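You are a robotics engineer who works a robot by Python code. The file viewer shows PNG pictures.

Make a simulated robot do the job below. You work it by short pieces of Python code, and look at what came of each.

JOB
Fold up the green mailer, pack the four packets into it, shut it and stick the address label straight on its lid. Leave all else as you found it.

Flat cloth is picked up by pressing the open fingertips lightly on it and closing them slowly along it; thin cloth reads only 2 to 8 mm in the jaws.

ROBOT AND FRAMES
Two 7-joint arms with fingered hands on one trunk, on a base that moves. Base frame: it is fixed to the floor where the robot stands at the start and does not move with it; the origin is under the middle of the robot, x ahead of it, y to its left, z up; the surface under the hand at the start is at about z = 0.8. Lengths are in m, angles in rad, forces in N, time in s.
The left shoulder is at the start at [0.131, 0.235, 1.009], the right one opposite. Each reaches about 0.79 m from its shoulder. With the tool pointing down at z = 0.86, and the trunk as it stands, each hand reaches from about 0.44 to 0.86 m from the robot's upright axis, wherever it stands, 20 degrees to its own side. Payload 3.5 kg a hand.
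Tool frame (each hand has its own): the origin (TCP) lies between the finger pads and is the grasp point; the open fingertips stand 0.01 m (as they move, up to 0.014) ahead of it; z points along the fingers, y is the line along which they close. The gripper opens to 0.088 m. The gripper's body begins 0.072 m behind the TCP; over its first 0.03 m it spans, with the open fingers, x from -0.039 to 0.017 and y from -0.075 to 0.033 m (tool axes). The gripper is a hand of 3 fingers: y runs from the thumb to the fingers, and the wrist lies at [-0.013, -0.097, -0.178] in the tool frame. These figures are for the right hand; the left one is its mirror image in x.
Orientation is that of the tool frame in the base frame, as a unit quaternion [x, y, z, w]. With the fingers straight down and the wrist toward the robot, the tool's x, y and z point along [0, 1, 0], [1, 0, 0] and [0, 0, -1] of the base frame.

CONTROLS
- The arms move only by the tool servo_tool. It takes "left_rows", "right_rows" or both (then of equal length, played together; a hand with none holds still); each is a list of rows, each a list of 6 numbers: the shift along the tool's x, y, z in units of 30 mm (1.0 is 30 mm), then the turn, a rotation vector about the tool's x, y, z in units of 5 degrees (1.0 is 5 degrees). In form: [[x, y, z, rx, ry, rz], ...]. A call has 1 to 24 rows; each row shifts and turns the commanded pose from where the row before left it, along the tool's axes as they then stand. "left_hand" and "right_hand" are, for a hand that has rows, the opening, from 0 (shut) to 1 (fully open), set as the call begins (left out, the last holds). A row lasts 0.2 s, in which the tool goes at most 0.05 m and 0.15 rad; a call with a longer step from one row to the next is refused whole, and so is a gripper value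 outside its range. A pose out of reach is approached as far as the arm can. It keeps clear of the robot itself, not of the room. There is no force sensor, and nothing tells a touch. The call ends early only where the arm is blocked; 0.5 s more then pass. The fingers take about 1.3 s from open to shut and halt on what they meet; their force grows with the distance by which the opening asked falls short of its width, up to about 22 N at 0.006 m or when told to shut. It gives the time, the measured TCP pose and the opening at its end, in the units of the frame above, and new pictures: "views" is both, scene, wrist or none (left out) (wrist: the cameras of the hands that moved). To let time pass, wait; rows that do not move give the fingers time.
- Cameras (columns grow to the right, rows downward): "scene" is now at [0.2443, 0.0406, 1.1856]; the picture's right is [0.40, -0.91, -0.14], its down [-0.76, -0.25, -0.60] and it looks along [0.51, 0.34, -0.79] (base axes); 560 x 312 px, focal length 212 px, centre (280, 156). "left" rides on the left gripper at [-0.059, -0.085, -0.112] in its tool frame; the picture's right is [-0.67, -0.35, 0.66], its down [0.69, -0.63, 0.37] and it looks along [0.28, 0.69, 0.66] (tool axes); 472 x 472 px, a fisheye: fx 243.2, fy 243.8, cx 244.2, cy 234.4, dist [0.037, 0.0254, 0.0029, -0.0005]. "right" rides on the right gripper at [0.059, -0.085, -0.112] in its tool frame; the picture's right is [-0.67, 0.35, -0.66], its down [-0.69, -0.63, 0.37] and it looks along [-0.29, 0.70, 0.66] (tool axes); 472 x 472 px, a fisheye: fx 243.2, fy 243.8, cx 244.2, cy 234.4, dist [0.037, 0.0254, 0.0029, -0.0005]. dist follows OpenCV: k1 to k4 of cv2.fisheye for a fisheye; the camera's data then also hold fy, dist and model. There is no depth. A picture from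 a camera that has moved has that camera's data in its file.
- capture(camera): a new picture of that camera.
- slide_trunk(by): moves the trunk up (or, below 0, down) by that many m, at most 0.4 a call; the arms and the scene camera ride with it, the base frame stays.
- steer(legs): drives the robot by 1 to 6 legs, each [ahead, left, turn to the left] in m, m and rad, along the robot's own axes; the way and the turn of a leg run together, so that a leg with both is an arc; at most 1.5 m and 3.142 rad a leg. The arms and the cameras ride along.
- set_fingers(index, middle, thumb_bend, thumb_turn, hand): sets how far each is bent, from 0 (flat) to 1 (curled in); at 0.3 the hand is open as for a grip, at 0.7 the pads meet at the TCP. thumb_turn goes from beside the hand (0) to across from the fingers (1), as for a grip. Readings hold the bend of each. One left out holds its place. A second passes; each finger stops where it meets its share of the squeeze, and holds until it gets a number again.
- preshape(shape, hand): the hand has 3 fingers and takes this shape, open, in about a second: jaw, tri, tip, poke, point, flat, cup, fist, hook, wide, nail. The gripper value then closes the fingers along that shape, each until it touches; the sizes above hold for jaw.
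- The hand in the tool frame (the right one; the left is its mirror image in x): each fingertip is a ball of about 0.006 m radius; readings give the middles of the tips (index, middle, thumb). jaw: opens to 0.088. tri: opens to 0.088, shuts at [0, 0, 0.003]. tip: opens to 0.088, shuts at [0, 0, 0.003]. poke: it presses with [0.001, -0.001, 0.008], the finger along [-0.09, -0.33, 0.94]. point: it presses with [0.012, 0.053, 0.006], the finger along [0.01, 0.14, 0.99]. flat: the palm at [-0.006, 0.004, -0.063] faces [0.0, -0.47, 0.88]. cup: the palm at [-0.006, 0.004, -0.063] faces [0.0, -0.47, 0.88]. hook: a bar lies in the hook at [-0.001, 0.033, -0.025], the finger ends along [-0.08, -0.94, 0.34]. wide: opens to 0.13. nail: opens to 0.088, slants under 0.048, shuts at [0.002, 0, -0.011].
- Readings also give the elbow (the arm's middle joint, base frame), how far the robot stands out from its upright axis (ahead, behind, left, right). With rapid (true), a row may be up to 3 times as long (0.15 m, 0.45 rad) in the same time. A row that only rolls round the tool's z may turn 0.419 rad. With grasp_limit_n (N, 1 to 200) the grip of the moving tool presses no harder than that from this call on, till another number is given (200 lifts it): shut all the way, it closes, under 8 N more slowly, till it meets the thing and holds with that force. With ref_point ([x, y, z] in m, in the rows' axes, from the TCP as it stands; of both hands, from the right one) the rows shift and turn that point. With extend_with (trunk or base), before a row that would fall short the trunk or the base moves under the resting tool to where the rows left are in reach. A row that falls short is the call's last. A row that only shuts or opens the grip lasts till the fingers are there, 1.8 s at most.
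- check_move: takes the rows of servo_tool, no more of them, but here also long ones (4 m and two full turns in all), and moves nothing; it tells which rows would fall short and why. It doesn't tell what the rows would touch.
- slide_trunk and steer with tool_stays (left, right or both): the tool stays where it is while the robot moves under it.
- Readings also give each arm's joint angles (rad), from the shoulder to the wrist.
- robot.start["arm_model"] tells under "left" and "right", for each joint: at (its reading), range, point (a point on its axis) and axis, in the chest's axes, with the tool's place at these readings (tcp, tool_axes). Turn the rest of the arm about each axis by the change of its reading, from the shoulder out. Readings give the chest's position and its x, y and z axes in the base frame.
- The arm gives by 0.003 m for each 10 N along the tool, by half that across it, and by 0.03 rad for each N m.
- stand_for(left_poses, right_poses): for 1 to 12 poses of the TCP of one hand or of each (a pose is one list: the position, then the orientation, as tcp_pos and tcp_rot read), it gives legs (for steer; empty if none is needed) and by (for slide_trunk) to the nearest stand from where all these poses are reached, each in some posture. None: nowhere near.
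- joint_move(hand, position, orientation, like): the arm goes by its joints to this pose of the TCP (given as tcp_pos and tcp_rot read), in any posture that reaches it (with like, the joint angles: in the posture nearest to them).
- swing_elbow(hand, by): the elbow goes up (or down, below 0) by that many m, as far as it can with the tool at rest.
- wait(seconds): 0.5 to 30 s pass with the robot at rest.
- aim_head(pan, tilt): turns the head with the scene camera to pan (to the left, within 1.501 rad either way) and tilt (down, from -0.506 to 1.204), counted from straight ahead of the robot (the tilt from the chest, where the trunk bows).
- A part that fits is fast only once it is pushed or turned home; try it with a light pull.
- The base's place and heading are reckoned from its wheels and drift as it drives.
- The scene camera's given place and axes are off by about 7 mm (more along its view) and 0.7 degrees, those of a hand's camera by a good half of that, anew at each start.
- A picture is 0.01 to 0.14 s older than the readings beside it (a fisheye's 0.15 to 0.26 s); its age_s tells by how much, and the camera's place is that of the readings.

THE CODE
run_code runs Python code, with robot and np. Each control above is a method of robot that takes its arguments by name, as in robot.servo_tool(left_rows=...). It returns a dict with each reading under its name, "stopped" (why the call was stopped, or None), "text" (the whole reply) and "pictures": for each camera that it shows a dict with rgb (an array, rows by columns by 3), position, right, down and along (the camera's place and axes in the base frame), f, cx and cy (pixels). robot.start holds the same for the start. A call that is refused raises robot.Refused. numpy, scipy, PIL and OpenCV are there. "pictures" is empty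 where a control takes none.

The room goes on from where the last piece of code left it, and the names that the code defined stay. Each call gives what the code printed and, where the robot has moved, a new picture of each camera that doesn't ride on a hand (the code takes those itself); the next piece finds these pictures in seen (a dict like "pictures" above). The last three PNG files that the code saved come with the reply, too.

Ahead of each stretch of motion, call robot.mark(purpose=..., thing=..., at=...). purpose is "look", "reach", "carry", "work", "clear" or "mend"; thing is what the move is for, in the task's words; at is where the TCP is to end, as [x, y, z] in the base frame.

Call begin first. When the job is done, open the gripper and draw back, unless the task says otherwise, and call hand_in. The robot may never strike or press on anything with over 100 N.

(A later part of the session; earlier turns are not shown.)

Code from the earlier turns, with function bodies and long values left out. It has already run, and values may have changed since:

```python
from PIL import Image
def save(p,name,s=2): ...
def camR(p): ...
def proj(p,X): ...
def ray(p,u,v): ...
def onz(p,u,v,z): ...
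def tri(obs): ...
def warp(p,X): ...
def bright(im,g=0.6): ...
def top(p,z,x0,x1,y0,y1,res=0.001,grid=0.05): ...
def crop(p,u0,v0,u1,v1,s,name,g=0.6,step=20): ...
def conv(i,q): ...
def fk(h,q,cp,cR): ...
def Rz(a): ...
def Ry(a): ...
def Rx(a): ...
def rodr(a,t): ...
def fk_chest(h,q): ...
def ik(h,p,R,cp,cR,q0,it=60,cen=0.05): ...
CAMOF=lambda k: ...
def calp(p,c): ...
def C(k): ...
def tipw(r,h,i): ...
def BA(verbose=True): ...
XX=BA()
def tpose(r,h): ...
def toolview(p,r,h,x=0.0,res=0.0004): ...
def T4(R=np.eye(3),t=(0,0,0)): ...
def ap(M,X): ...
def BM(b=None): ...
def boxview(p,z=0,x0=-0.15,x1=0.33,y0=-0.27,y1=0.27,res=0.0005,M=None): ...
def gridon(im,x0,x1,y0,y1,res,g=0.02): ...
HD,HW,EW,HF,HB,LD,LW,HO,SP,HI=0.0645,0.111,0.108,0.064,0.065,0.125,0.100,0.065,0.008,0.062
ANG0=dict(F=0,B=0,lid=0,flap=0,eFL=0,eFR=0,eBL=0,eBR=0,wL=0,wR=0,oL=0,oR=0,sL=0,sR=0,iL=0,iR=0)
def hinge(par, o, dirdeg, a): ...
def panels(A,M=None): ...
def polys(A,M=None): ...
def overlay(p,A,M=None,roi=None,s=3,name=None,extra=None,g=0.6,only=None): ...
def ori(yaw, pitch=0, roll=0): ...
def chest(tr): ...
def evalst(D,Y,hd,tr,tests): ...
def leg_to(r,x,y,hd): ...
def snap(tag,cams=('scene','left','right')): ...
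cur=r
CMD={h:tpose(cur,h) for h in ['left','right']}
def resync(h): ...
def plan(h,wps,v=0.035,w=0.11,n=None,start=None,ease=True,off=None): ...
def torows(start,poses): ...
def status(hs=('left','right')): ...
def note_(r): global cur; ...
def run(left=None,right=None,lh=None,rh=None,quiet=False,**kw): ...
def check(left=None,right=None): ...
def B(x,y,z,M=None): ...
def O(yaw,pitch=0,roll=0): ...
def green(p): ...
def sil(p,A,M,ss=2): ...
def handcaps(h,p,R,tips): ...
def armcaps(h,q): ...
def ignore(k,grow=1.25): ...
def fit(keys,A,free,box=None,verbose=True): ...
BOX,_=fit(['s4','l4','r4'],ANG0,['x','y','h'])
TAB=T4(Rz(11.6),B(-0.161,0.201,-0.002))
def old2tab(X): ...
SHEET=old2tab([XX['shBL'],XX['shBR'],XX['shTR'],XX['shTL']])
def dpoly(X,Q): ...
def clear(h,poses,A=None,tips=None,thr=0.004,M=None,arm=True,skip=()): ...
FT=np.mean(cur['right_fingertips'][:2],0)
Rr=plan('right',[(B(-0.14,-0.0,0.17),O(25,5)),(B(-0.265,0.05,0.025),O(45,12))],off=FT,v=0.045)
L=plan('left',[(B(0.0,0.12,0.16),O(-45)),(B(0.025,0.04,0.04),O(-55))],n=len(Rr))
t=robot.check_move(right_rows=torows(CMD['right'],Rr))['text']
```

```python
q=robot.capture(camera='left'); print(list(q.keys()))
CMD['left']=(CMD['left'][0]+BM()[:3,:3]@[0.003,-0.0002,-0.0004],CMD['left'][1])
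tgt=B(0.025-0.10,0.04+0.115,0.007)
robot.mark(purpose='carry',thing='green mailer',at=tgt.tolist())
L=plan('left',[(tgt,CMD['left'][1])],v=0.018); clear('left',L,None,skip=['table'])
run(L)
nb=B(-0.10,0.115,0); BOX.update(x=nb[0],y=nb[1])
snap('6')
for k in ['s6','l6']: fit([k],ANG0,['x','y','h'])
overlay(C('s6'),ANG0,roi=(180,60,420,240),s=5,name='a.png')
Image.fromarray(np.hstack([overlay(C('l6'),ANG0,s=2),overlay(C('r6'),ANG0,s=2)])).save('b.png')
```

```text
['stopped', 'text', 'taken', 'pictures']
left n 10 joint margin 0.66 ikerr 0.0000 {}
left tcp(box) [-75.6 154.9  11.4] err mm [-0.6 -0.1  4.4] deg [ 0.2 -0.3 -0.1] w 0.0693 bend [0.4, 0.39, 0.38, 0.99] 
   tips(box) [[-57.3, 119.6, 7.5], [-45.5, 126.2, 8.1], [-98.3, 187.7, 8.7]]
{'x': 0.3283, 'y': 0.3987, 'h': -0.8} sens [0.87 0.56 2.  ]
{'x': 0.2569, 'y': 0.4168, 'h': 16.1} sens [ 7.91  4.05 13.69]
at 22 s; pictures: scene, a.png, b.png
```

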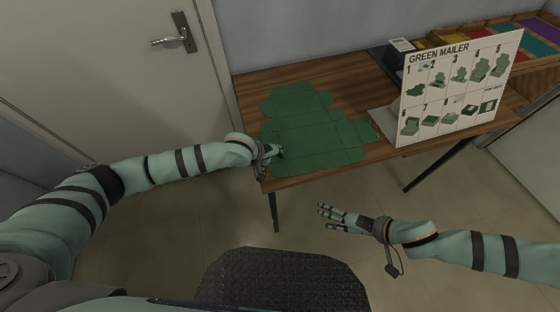

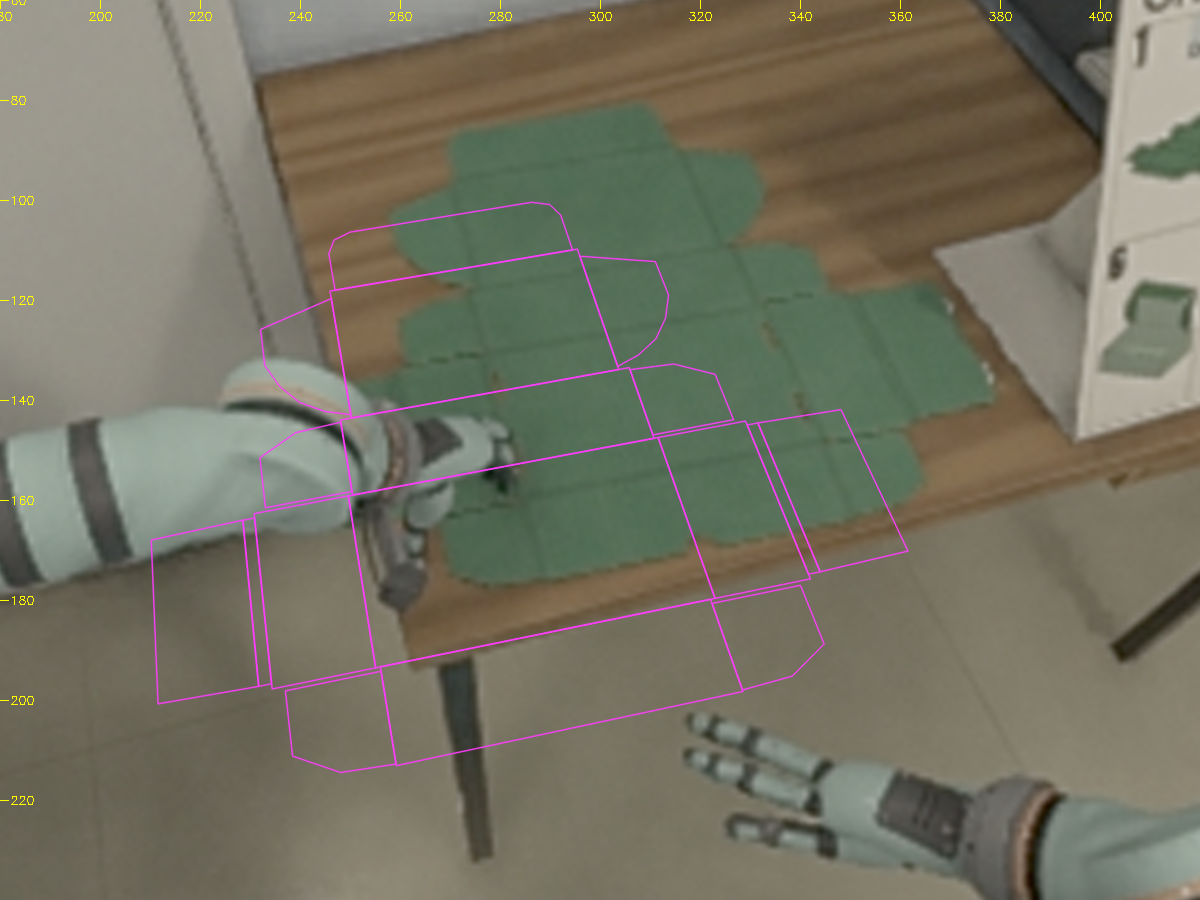

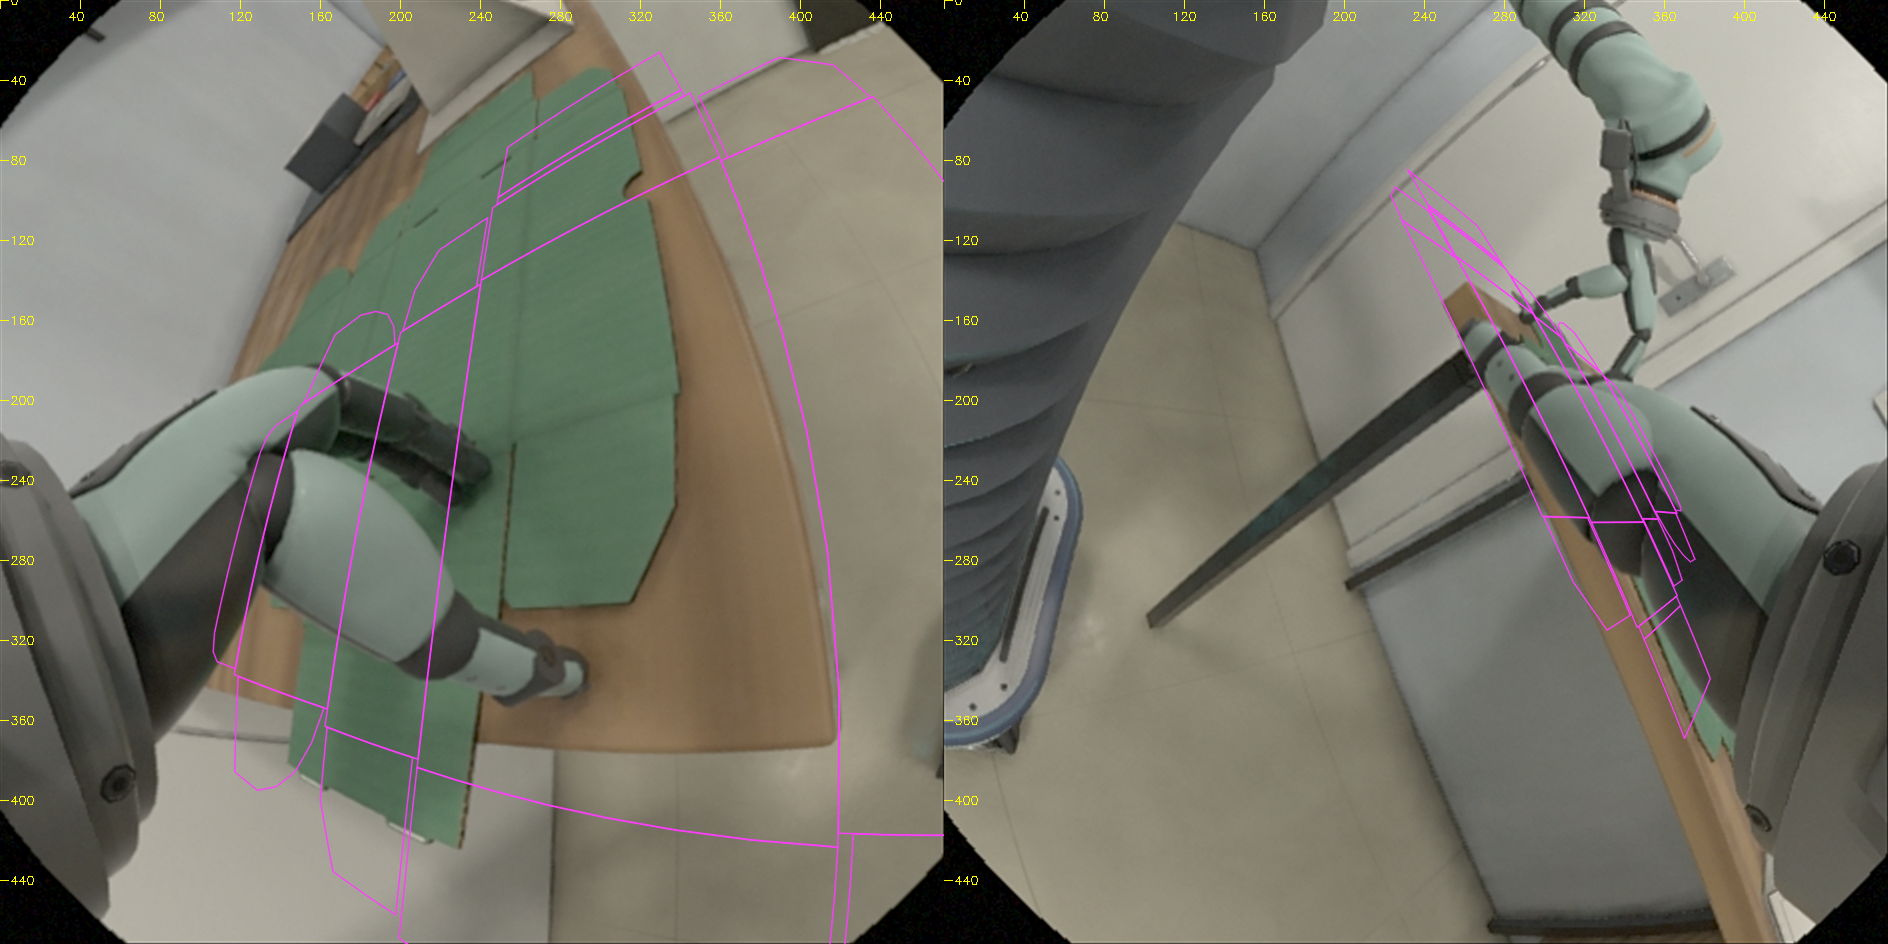

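```python
BOX.update(x=0.349,y=0.357,z=0.802,h=7.7)
print(cur['text'])
for ks in [['l5'],['l6'],['l5','l6'],['r6']]: fit(ks,ANG0,['x','y','h','z'])
print(robot.capture(camera='left')['text'])
tp=[tipw(cur,'left',i) for i in range(3)]
overlay(C('r6'),None,roi=(250,120,380,230),s=8,name='a.png',extra=tp)
overlay(C('l6'),None,roi=(170,170,370,400),s=4,name='b.png',extra=tp);
```

```text
t: 21.6
left_tcp_pos: [0.2533, 0.5004, 0.8134]
left_tcp_rot: [0.932, 0.363, 0.003, -0.001]
left_gripper_width: 0.0693
left_shape: jaw
left_bend: [0.4, 0.39, 0.38, 0.99]
left_fingertips: [[-0.0052, 0.0395, 0.0039], [0.0083, 0.0408, 0.0034], [0.0001, -0.0399, 0.0027]]
left_joint angles: [0.738, 0.674, -1.096, 1.737, 0.82, -1.045, 0.89]
left_elbow: [0.0972, 0.8451, 1.0463]
right_tcp_pos: [0.0357, 0.3099, 0.7934]
right_tcp_rot: [0.319, 0.942, 0.1, 0.035]
right_gripper_width: 0.0
right_shape: flat
right_bend: [0.0, 0.01, 0.32, 0.0]
right_fingertips: [[0.0106, 0.0807, -0.0208], [-0.0101, 0.0879, -0.0158], [0.034, 0.047, -0.0396]]
right_joint angles: [0.527, 1.201, -1.428, 2.138, 0.08, -0.291, 0.857]
right_elbow: [-0.1539, -0.0086, 1.1124]
left joints allow a turn about the tool's z of: [4.363, -1.745]
trunk travel left (down, up): [-0.301, 0.154]
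robot x, y, heading: [-0.2064, 0.5135, -0.177]
stands out: [0.512, 0.249, 0.449, 0.569]
chest position: [-0.2134, 0.5113, 1.2247]
chest axes: [[0.982, -0.1769, -0.0665], [0.1774, 0.9841, 0.0006], [0.0653, -0.0124, 0.9978]]
head pan, tilt: [0.099, 0.949]
{'x': 0.3486, 'y': 0.3573, 'h': 7.8, 'z': 0.8023} sens [ 6.84  3.   12.83  4.73]
{'x': 0.348, 'y': 0.358, 'h': 7.8, 'z': 0.8034} sens [ 5.86  3.98 11.07  4.73]
{'x': 0.3484, 'y': 0.3578, 'h': 7.8, 'z': 0.8026} sens [ 8.97  5.04 16.84  6.74]
{'x': 0.3551, 'y': 0.354, 'h': 6.2, 'z': 0.8018} sens [0.23 0.06 0.47 0.46]
taken
at 22 s; pictures: a.png, b.png
```

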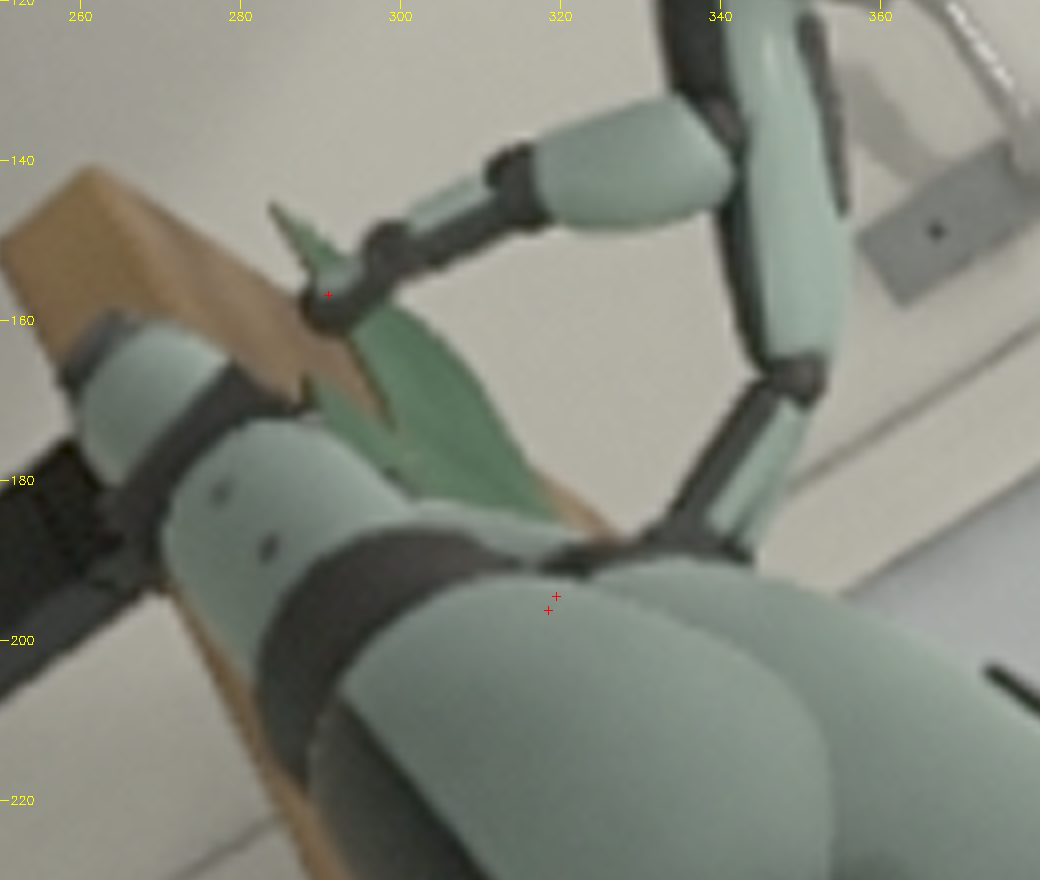

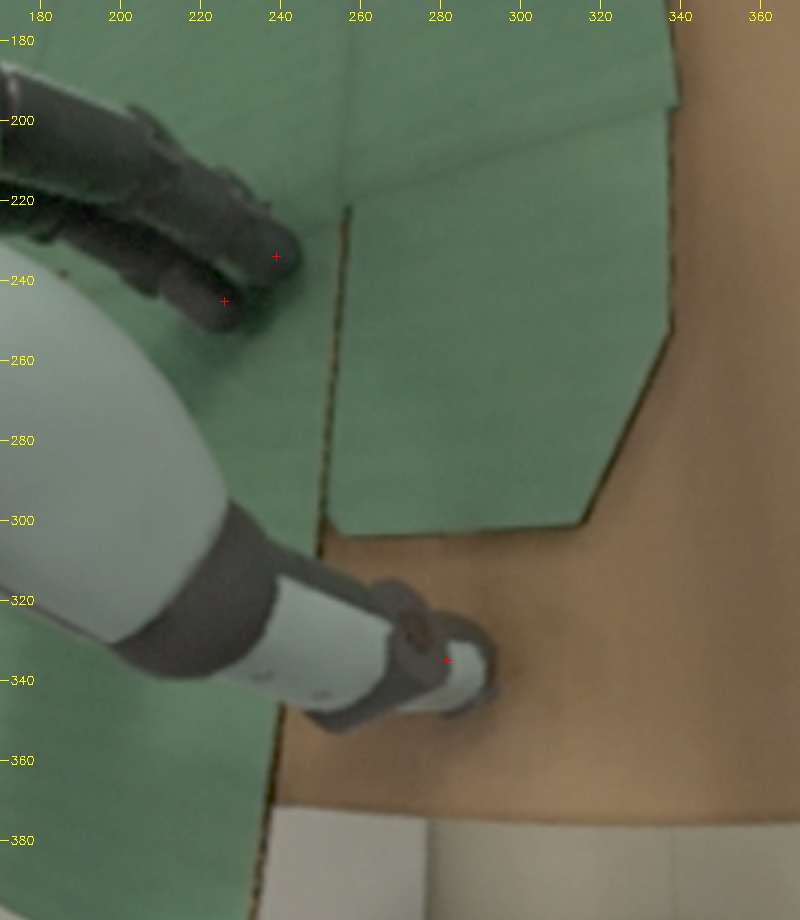

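```python
BOX.update(x=0.3484,y=0.3578,z=0.8025,h=7.8)
resync('left')
robot.mark(purpose='mend',thing='green mailer',at=B(0.025,0.035,0.008).tolist())
run(plan('left',[(B(-0.05,0.125,0.022),O(-55)),(B(0.015,0.045,0.022),O(-55)),(B(0.025,0.035,0.008),O(-55))],v=0.035))
snap('7',['left']); fit(['l7'],ANG0,['x','y','h','z'])
resync('left')
tgt=B(0.025-0.10,0.035+0.115,0.006)
robot.mark(purpose='carry',thing='green mailer',at=tgt.tolist())
s0_=(B(0.025,0.035,0.006),O(-55))
run([s0_]+plan('left',[(tgt,O(-55))],v=0.018,start=s0_))
BOXold=dict(BOX)
nb=B(-0.10,0.115,0); BOX.update(x=nb[0],y=nb[1])
snap('8')
for k in ['s8','l8']: fit([k],ANG0,['x','y','h'])
Image.fromarray(np.hstack([overlay(C('l8'),ANG0,s=2),overlay(C('r8'),ANG0,s=2)])).save('b.png')
```

```text
left tcp(box) [22.5 34.5  9.2] err mm [-2.5 -0.5  1.2] deg [-0.4  0.  -0.2] w 0.0665 bend [0.4, 0.44, 0.38, 0.99] 
   tips(box) [[40.7, -1.0, 5.5], [49.7, 10.6, 7.3], [0.0, 69.3, 6.0]]
{'x': 0.3493, 'y': 0.3558, 'h': 7.7, 'z': 0.8023} sens [ 6.49  2.94 11.9   5.55]
left tcp(box) [-73.1 147.3   9.8] err mm [ 1.9 -2.7  3.8] deg [-0.1 -0.1  0.1] w 0.0661 bend [0.41, 0.4, 0.4, 0.99] 
   tips(box) [[-55.3, 113.5, 7.1], [-42.8, 120.8, 5.8], [-95.2, 178.4, 7.5]]
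{'x': 0.3258, 'y': 0.4054, 'h': 0.5} sens [0.87 0.63 2.09]
{'x': 0.2569, 'y': 0.4294, 'h': 12.9} sens [ 7.32  2.97 12.18]
at 26 s; pictures: scene, b.png
```

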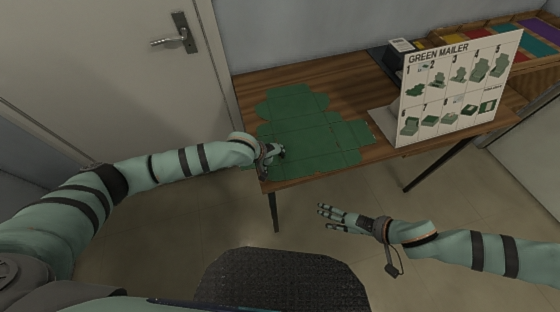

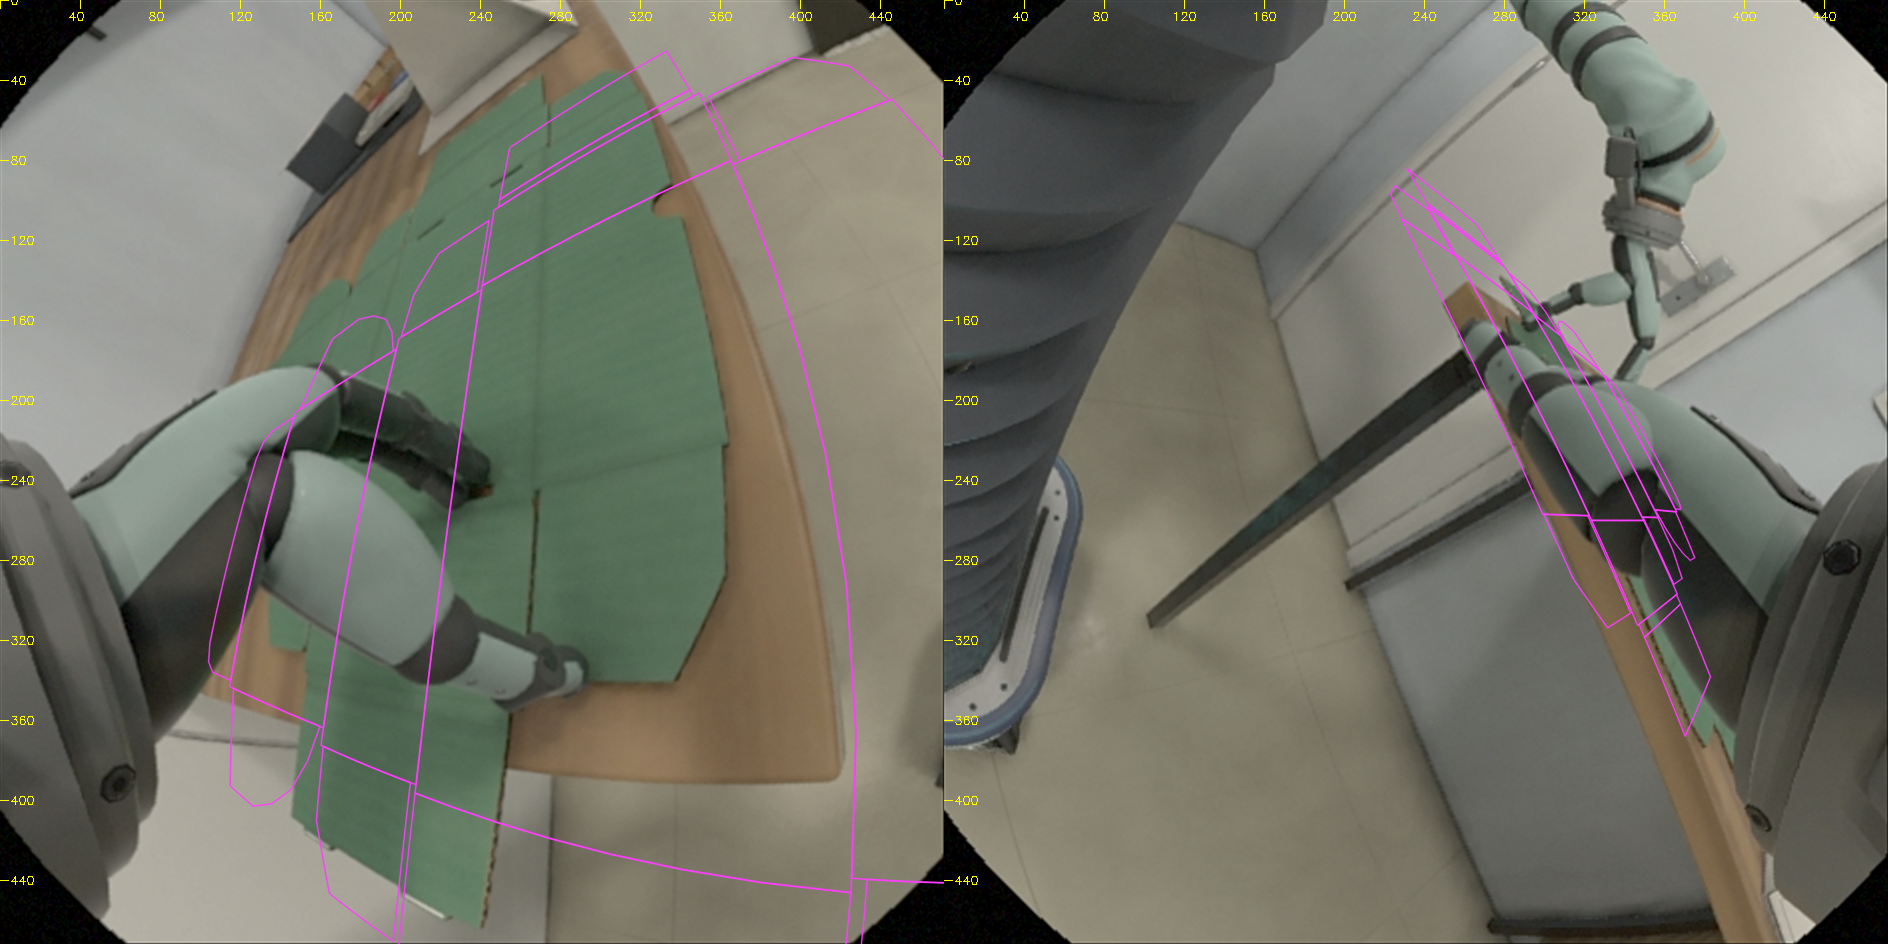

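```python
BOX=dict(BOXold); BOX['x']-=0.008; BOX['y']+=0.008
BOX,_=fit(['l8'],ANG0,['x','y','h']); fit(['s8'],ANG0,['x','y','h'])
print(cur['text'][:600]); status(['left'])
im=gridon(boxview(C('l8'),z=-0.0025,x0=-0.2,x1=0.1,y0=-0.27,y1=0.27,res=0.0005),-0.2,0.1,-0.27,0.27,0.0005)
im2=gridon(boxview(C('s8'),z=-0.0025,x0=-0.2,x1=0.1,y0=-0.27,y1=0.27,res=0.0005),-0.2,0.1,-0.27,0.27,0.0005)
Image.fromarray(np.vstack([im,im2])).save('a.png')
```

```text
{'x': 0.3373, 'y': 0.3716, 'h': 8.4} sens [ 7.43  4.01 13.35]
{'x': 0.339, 'y': 0.3762, 'h': 7.9} sens [1.08 0.71 2.11]
t: 26.2
left_tcp_pos: [0.256, 0.4938, 0.8123]
left_tcp_rot: [0.931, 0.366, 0.001, 0.001]
left_gripper_width: 0.0661
left_shape: jaw
left_bend: [0.41, 0.4, 0.4, 0.99]
left_fingertips: [[-0.0049, 0.0378, 0.0028], [0.0095, 0.0391, 0.0041], [-0.0002, -0.0382, 0.0022]]
left_joint angles: [0.749, 0.653, -1.101, 1.709, 0.819, -1.037, 0.89]
left_elbow: [0.094, 0.8384, 1.0446]
right_tcp_pos: [0.0356, 0.3094, 0.7941]
right_tcp_rot: [0.319, 0.942, 0.1, 0.035]
right_gripper_width: 0.0
right_shape: flat
right_bend: [0.0, 0.01, 0.32, 0.0]
right_fingertips: [[0.0106, 0.0807, -0.0208], [-0.0101, 0.0879, -0.01
left tcp(box) [-62.6 132.7   9.8] err mm [ 1.9 -2.7  3.8] deg [-0.1 -0.1  0.1] w 0.0661 bend [0.41, 0.4, 0.4, 0.99] 
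   tips(box) [[-45.2, 98.8, 7.1], [-32.6, 105.9, 5.8], [-84.4, 164.1, 7.5]]
at 26 s; pictures: a.png
```

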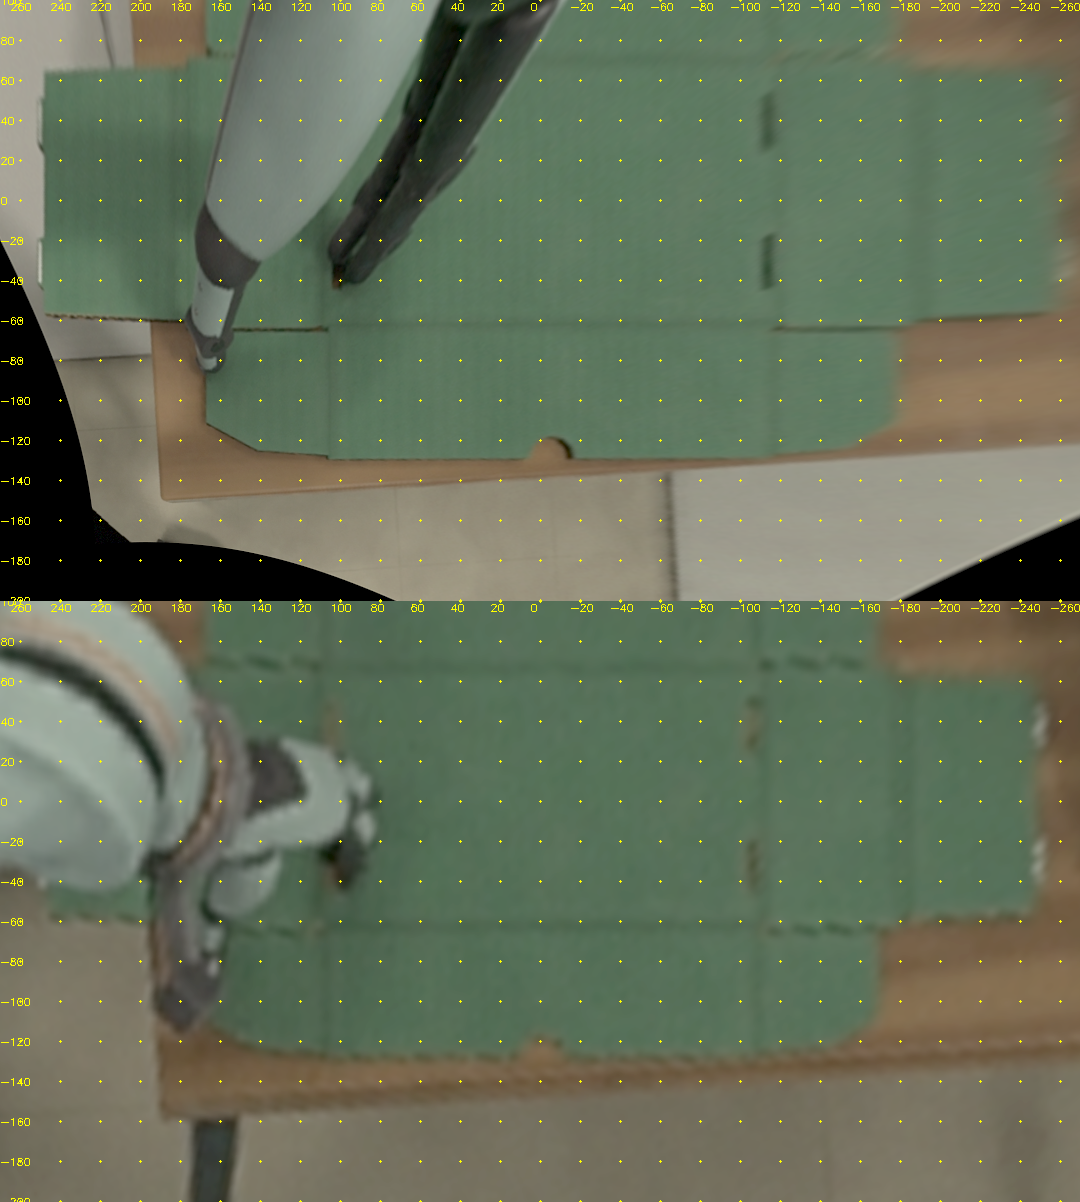

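```python
resync('left'); p,R=CMD['left']; Rb=BM()[:3,:3]
TAB=T4(Rz(8.4+3.5),B(-0.1495,0.1895,-0.0025))
s0_=(p+[0,0,-0.003],R); tgt=s0_[0]+Rb@[-0.08,0.072,0]
robot.mark(purpose='carry',thing='green mailer',at=tgt.tolist())
run([s0_]+plan('left',[(tgt,R)],v=0.012,start=s0_))
BOXold=dict(BOX)
snap('9')
for f in [0,0.5,1]:
    BOX=dict(BOXold); nb=B(-0.075*f,0.072*f,0); BOX.update(x=nb[0],y=nb[1]); fit(['s9'],ANG0,['x','y','h'])
Image.fromarray(np.hstack([overlay(C('l9'),ANG0,s=2),overlay(C('r9'),ANG0,s=2)])).save('b.png')
```

```text
left tcp(box) [-141.9  202.3    8.1] err mm [ 0.7 -2.4  1.3] deg [-1.  -0.5 -0.1] w 0.0676 bend [0.39, 0.4, 0.39, 0.99] 
   tips(box) [[-123.5, 166.6, 5.3], [-112.6, 175.8, 5.7], [-163.6, 233.7, 5.1]]
{'x': 0.2641, 'y': 0.4415, 'h': 15.6} sens [1.01 0.79 2.46]
{'x': 0.2642, 'y': 0.4423, 'h': 15.6} sens [1.1  0.9  2.37]
{'x': 0.264, 'y': 0.442, 'h': 15.5} sens [1.05 0.81 2.41]
at 29 s; pictures: scene, b.png
```

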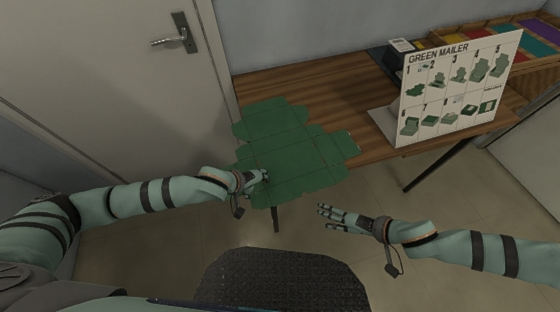

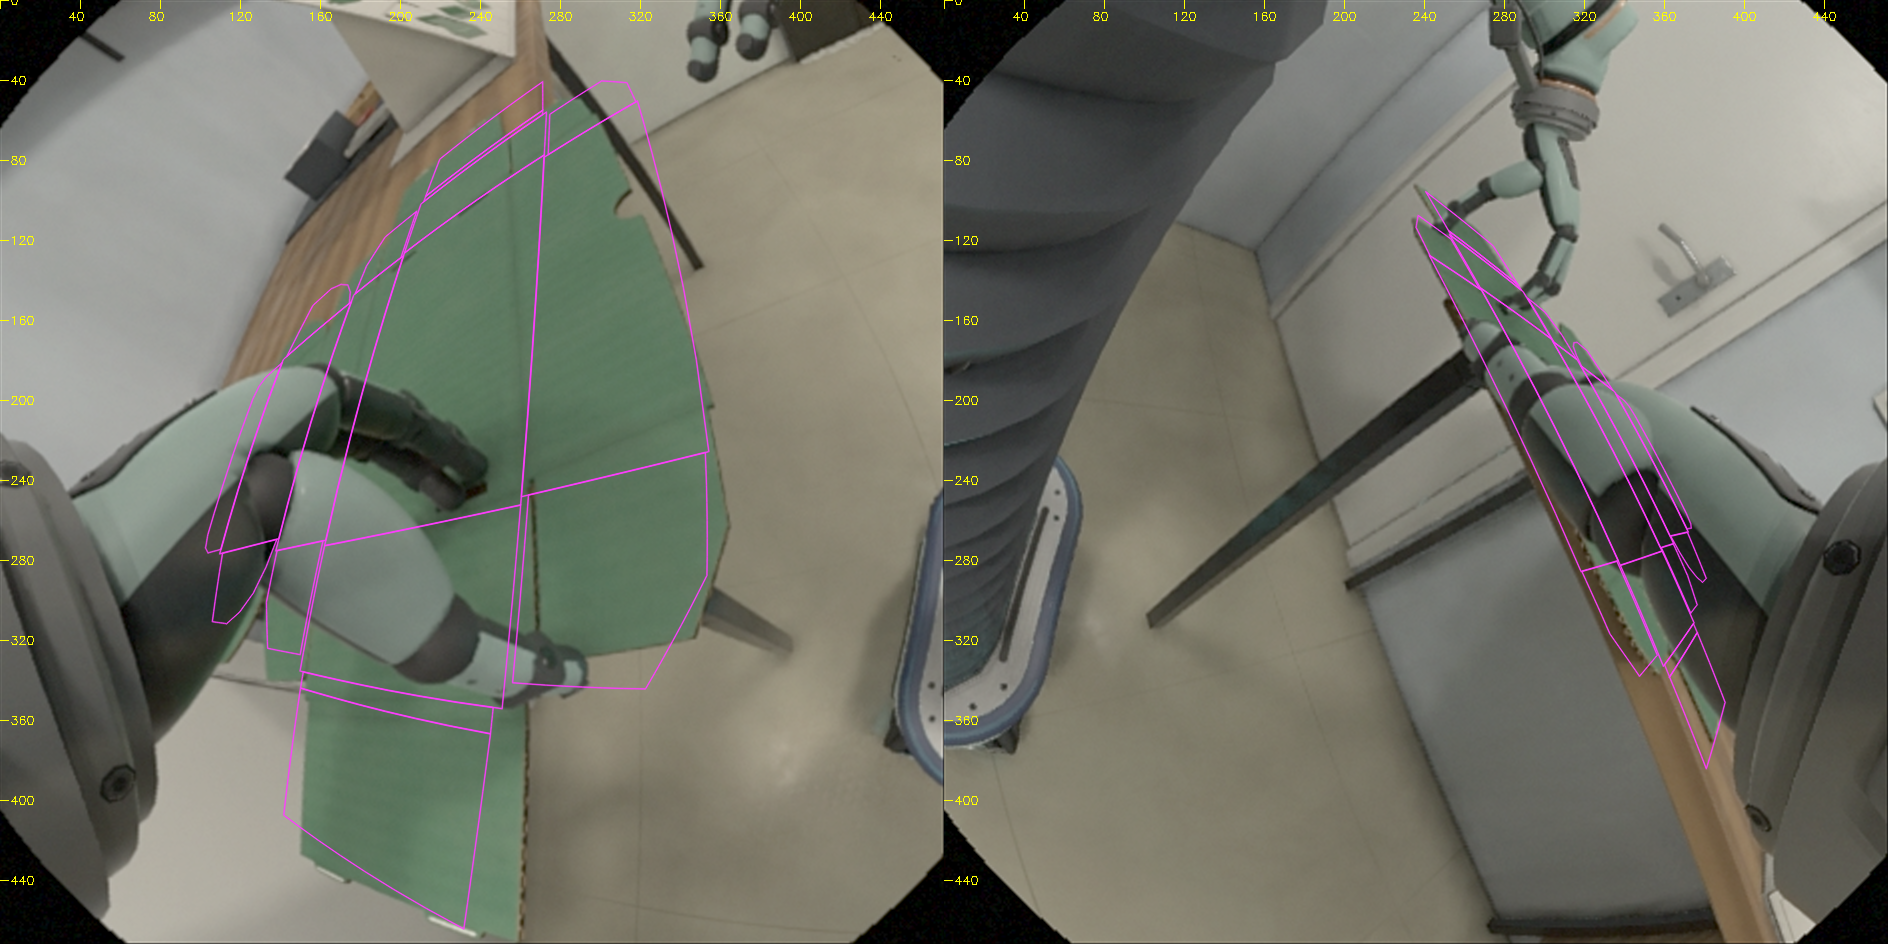

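```python
BOX.update(x=0.264,y=0.442,h=15.6)
BOX,_=fit(['l9','s9'],ANG0,['x','y','h']); fit(['l9'],ANG0,['x','y','h','z'])
status(['left','right'])
def tabinfo():
    Mi=np.linalg.inv(TAB)@BM()
    for n,pt in dict(FL=(-HD,HW,0),FR=(-HD,-HW,0),ftopL=(-.128,.108,0),ftopR=(-.128,-.108,0),lidL0=(.13,.1,0),lidL1=(.25,.1,0),wing=(.21,.157,0),rflap=(-.06,-.245,0),rout=(-.064,-.176,0),c=(0,0,0)).items(): print(n,(ap(Mi,pt)[:2]*1000).round(),end='; ')
tabinfo()
tc=ap(TAB,[(0,0,0),(0.1,0,0),(0.3,0,0),(0.58,0,0),(0,-0.3,0),(0,-0.48,0)])
overlay(C('s9'),ANG0,roi=(180,60,420,240),s=5,name='a.png',extra=tc);
```

```text
{'x': 0.2633, 'y': 0.4385, 'h': 15.8} sens [ 7.6   4.41 14.39]
{'x': 0.2631, 'y': 0.4381, 'h': 15.9, 'z': 0.8033} sens [ 7.56  4.55 14.07  5.37]
left tcp(box) [-61.5 134.5   8.1] err mm [ 0.4 -2.5  1.3] deg [-1.  -0.3 -0.1] w 0.0676 bend [0.39, 0.4, 0.39, 0.99] 
   tips(box) [[-47.9, 96.7, 5.3], [-35.9, 104.3, 5.7], [-79.0, 168.4, 5.1]]
right tcp(box) [-254.3  -61.7   -8.2] err mm [-1.  -0.7 -0.2] deg [0. 0. 0.] w 0.0 bend [0.0, 0.01, 0.32, 0.0] 
   tips(box) [[-201.0, -8.6, 29.1], [-182.1, -20.3, 25.8], [-244.5, -11.9, 40.3]]
FL [  7. -11.]; FR [  22. -233.]; ftopL [-56. -19.]; ftopR [ -41. -234.]; lidL0 [202.  -9.]; lidL1 [322.  -1.]; wing [278.  53.]; rflap [  36. -366.]; rout [  27. -298.]; c [  79. -118.];
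at 29 s; pictures: a.png
```

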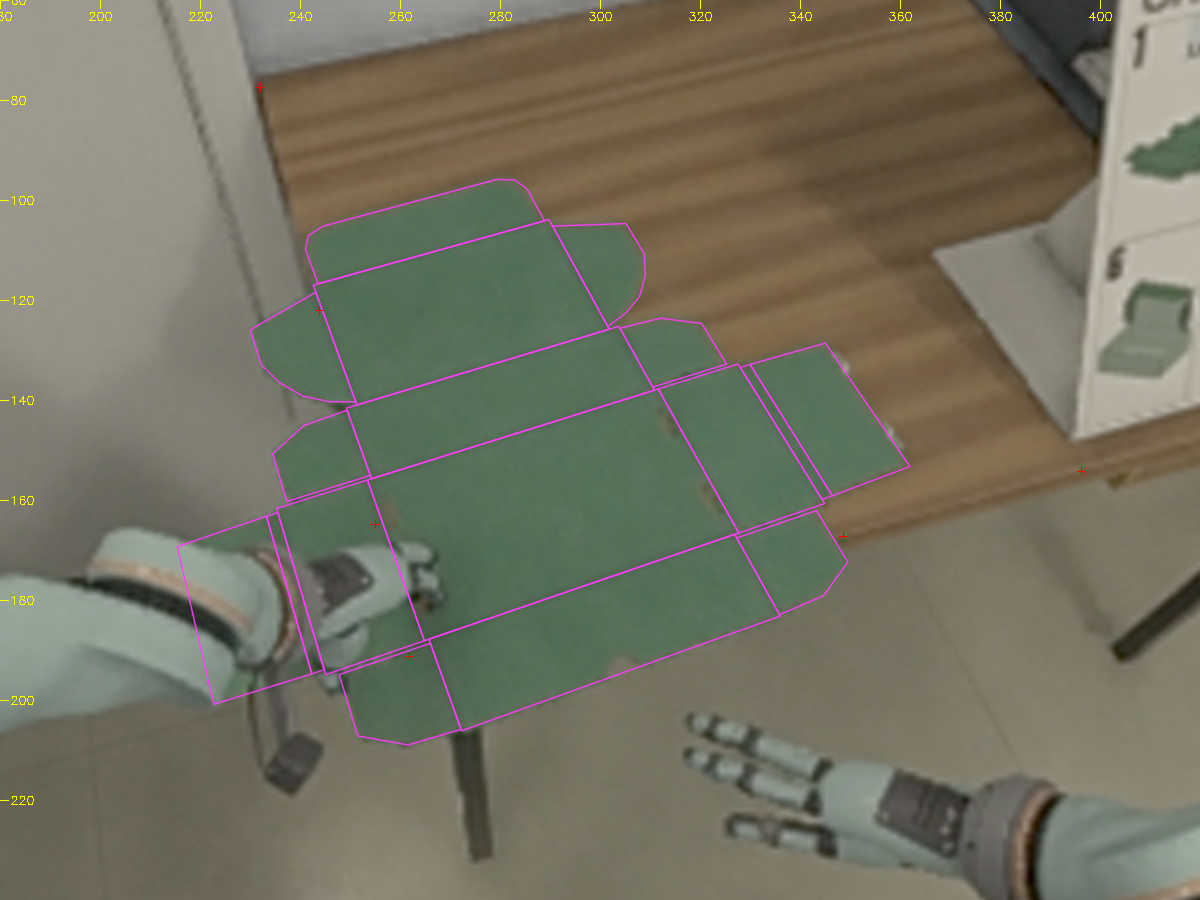

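```python
resync('left'); resync('right'); FT=np.array(cur['right_fingertips'][1])
robot.mark(purpose='reach',thing='green mailer front wall',at=(B(-0.112,-0.025,-0.02)-O(40,18)@FT).tolist())
L=plan('left',[(B(-0.055,0.125,0.032),O(-63)),(B(0.022,0.03,0.03),O(-65))],v=0.03)
Rr=plan('right',[(B(-0.155,-0.035,-0.018),O(40,18)),(B(-0.114,-0.025,-0.022),O(40,18))],off=FT,n=len(L))
clear('left',L,ANG0,skip=['table']); clear('right',Rr,ANG0)
run(L,Rr)
note_(robot.wait(seconds=0.5)); status()
```

```text
left n 7 joint margin 0.43 ikerr 0.0000 {}
right n 7 joint margin 0.44 ikerr 0.0000 {}
left tcp(box) [21.6 35.  19.5] err mm [ -0.4   5.  -10.5] deg [1.5 0.5 0.4] w 0.0657 bend [0.4, 0.4, 0.41, 0.99] 
   tips(box) [[33.1, -2.8, 14.3], [46.9, 3.1, 16.0], [4.6, 71.4, 18.0]]
right tcp(box) [-179.7  -67.8  -65.2] err mm [ 1.1  0.1 -1. ] deg [0.2 0.2 0. ] w 0.0 bend [0.0, 0.01, 0.32, 0.0] 
   tips(box) [[-132.6, -14.5, -20.5], [-113.5, -24.6, -22.6], [-176.6, -21.0, -12.9]]
left tcp(box) [22.  35.2 19.6] err mm [ -0.    5.2 -10.4] deg [1.5 0.5 0.4] w 0.0657 bend [0.4, 0.4, 0.41, 0.99] 
   tips(box) [[33.5, -2.6, 14.4], [47.3, 3.3, 16.1], [5.0, 71.6, 18.1]]
right tcp(box) [-180.3  -68.3  -63.9] err mm [ 0.5 -0.5  0.3] deg [0.1 0.2 0.1] w 0.0 bend [0.0, 0.01, 0.32, 0.0] 
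   tips(box) [[-133.2, -14.9, -19.3], [-114.1, -25.0, -21.5], [-177.2, -21.5, -11.7]]
at 32 s; pictures: scene
```

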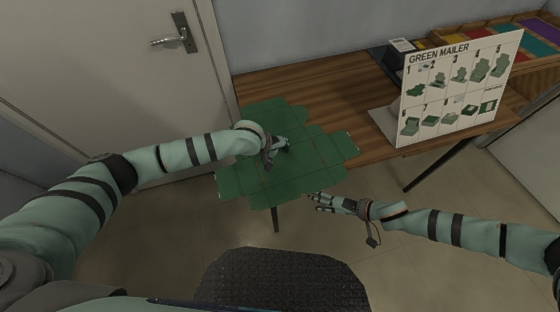

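```python
resync('left')
robot.mark(purpose='work',thing='green mailer front wall',at=(B(-0.052,-0.025,0.046)-O(40,10)@FT).tolist())
run(plan('left',[(B(0.022,0.033,0.0068),O(-65))],v=0.008))
def arcF(phi,r=0.048,s=0.008,y=-0.025):
    a=np.radians(phi); return B(-HD-r*np.cos(a)-s*np.sin(a),y,-0.001+r*np.sin(a)-s*np.cos(a))
Rr=plan('right',[(arcF(a),O(40,18-8*a/115)) for a in [0,20,40,60,80,100,115]],off=FT,v=0.011)
clear('right',Rr,None)
run(right=Rr)
snap('10')
A=dict(ANG0); A['F']=115
_,A1=fit(['l10','s10','r10'],A,['F'])
Image.fromarray(np.hstack([overlay(C('l10'),A1,s=2),overlay(C('r10'),A1,s=2)])).save('b.png')
```

```text
left tcp(box) [20.8 34.4  9.1] err mm [-1.2  1.4  2.3] deg [-0.5 -0.  -0.3] w 0.0649 bend [0.4, 0.41, 0.41, 0.99] 
   tips(box) [[31.9, -3.7, 5.3], [45.3, 4.4, 6.3], [4.3, 70.9, 6.2]]
right n 12 joint margin 0.60 ikerr 0.0000 {}
right tcp(box) [-122.9  -71.4   15.2] err mm [-0.8 -0.3  0.1] deg [ 0.1 -0.2  0.3] w 0.0 bend [0.0, 0.0, 0.32, 0.0] 
   tips(box) [[-72.0, -14.3, 50.0], [-51.2, -21.1, 50.0], [-115.0, -20.1, 62.5]]
{'F': 93.8} sens [1.66]
at 36 s; pictures: scene, b.png
```

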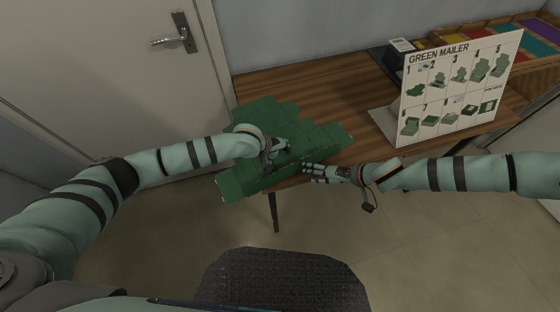

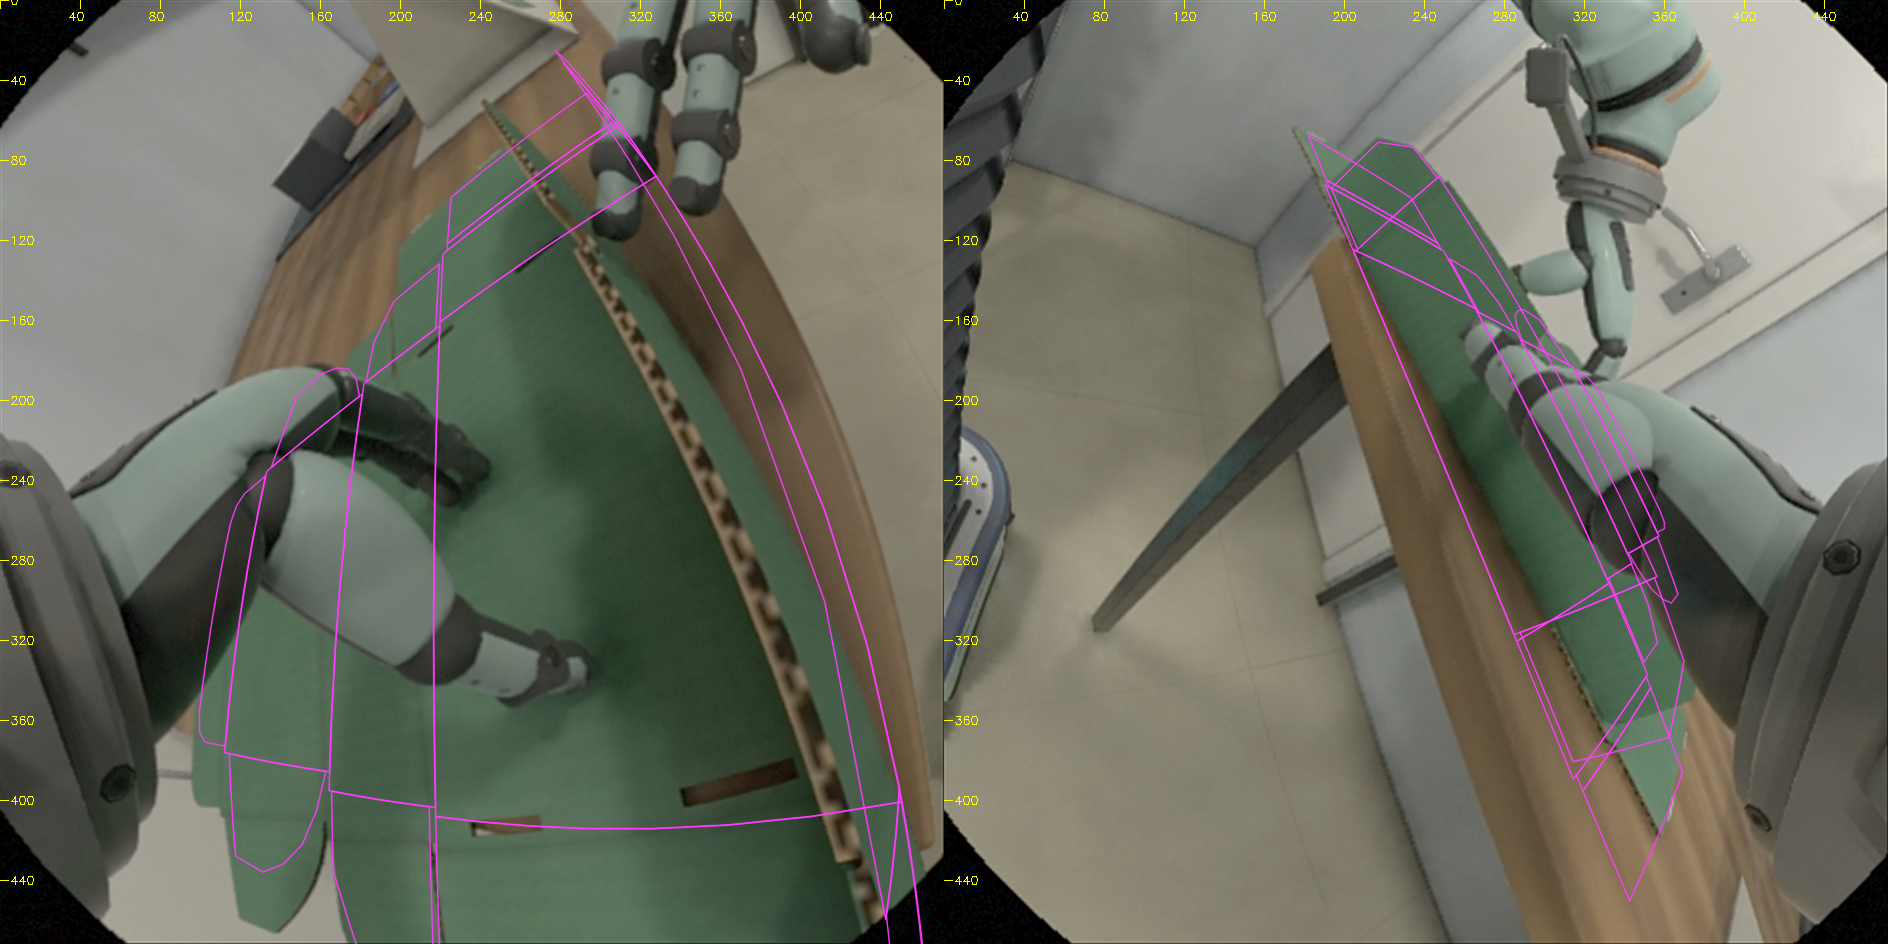

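```python
A=dict(ANG0); A['F']=100
b=dict(BOX); b['h']+=8; b['x']+=0.005
b,A1=fit(['l10','s10','r10'],A,['x','y','h','F'],box=b)
b,A1=fit(['l10','s10','r10'],A1,['x','y','h','F'],box=b)
BOX=b; tabinfo(); status()
overlay(C('s10'),A1,roi=(180,60,420,240),s=5,name='a.png')
Image.fromarray(np.hstack([overlay(C('l10'),A1,s=2),overlay(C('r10'),A1,s=2)])).save('b.png')
```

```text
{'x': 0.2802, 'y': 0.4473, 'h': 24.3, 'F': 87.6} sens [13.59  8.12 19.41 14.26]
{'x': 0.2805, 'y': 0.4463, 'h': 24.4, 'F': 87.8} sens [13.89  8.37 18.98 13.81]
FL [ 10. -19.]; FR [  59. -236.]; ftopL [-51. -36.]; ftopR [  -4. -247.]; lidL0 [203.  12.]; lidL1 [320.  38.]; wing [268.  85.]; rflap [  92. -366.]; rout [  73. -299.]; c [  97. -114.]; left tcp(box) [ 7.7 28.2  9.5] err mm [-0.1 -1.3  2.7] deg [-0.2  0.  -0.5] w 0.0647 bend [0.4, 0.39, 0.42, 0.98] 
   tips(box) [[13.4, -10.0, 7.0], [28.2, -7.4, 7.9], [-5.2, 64.8, 7.9]]
right tcp(box) [-151.1  -52.2   15.2] err mm [-0.8 -0.1  0.1] deg [ 0.1 -0.2  0.3] w 0.0 bend [0.0, 0.0, 0.32, 0.0] 
   tips(box) [[-92.3, -3.3, 50.0], [-72.7, -13.2, 50.0], [-135.6, -2.6, 62.5]]
at 36 s; pictures: a.png, b.png
```

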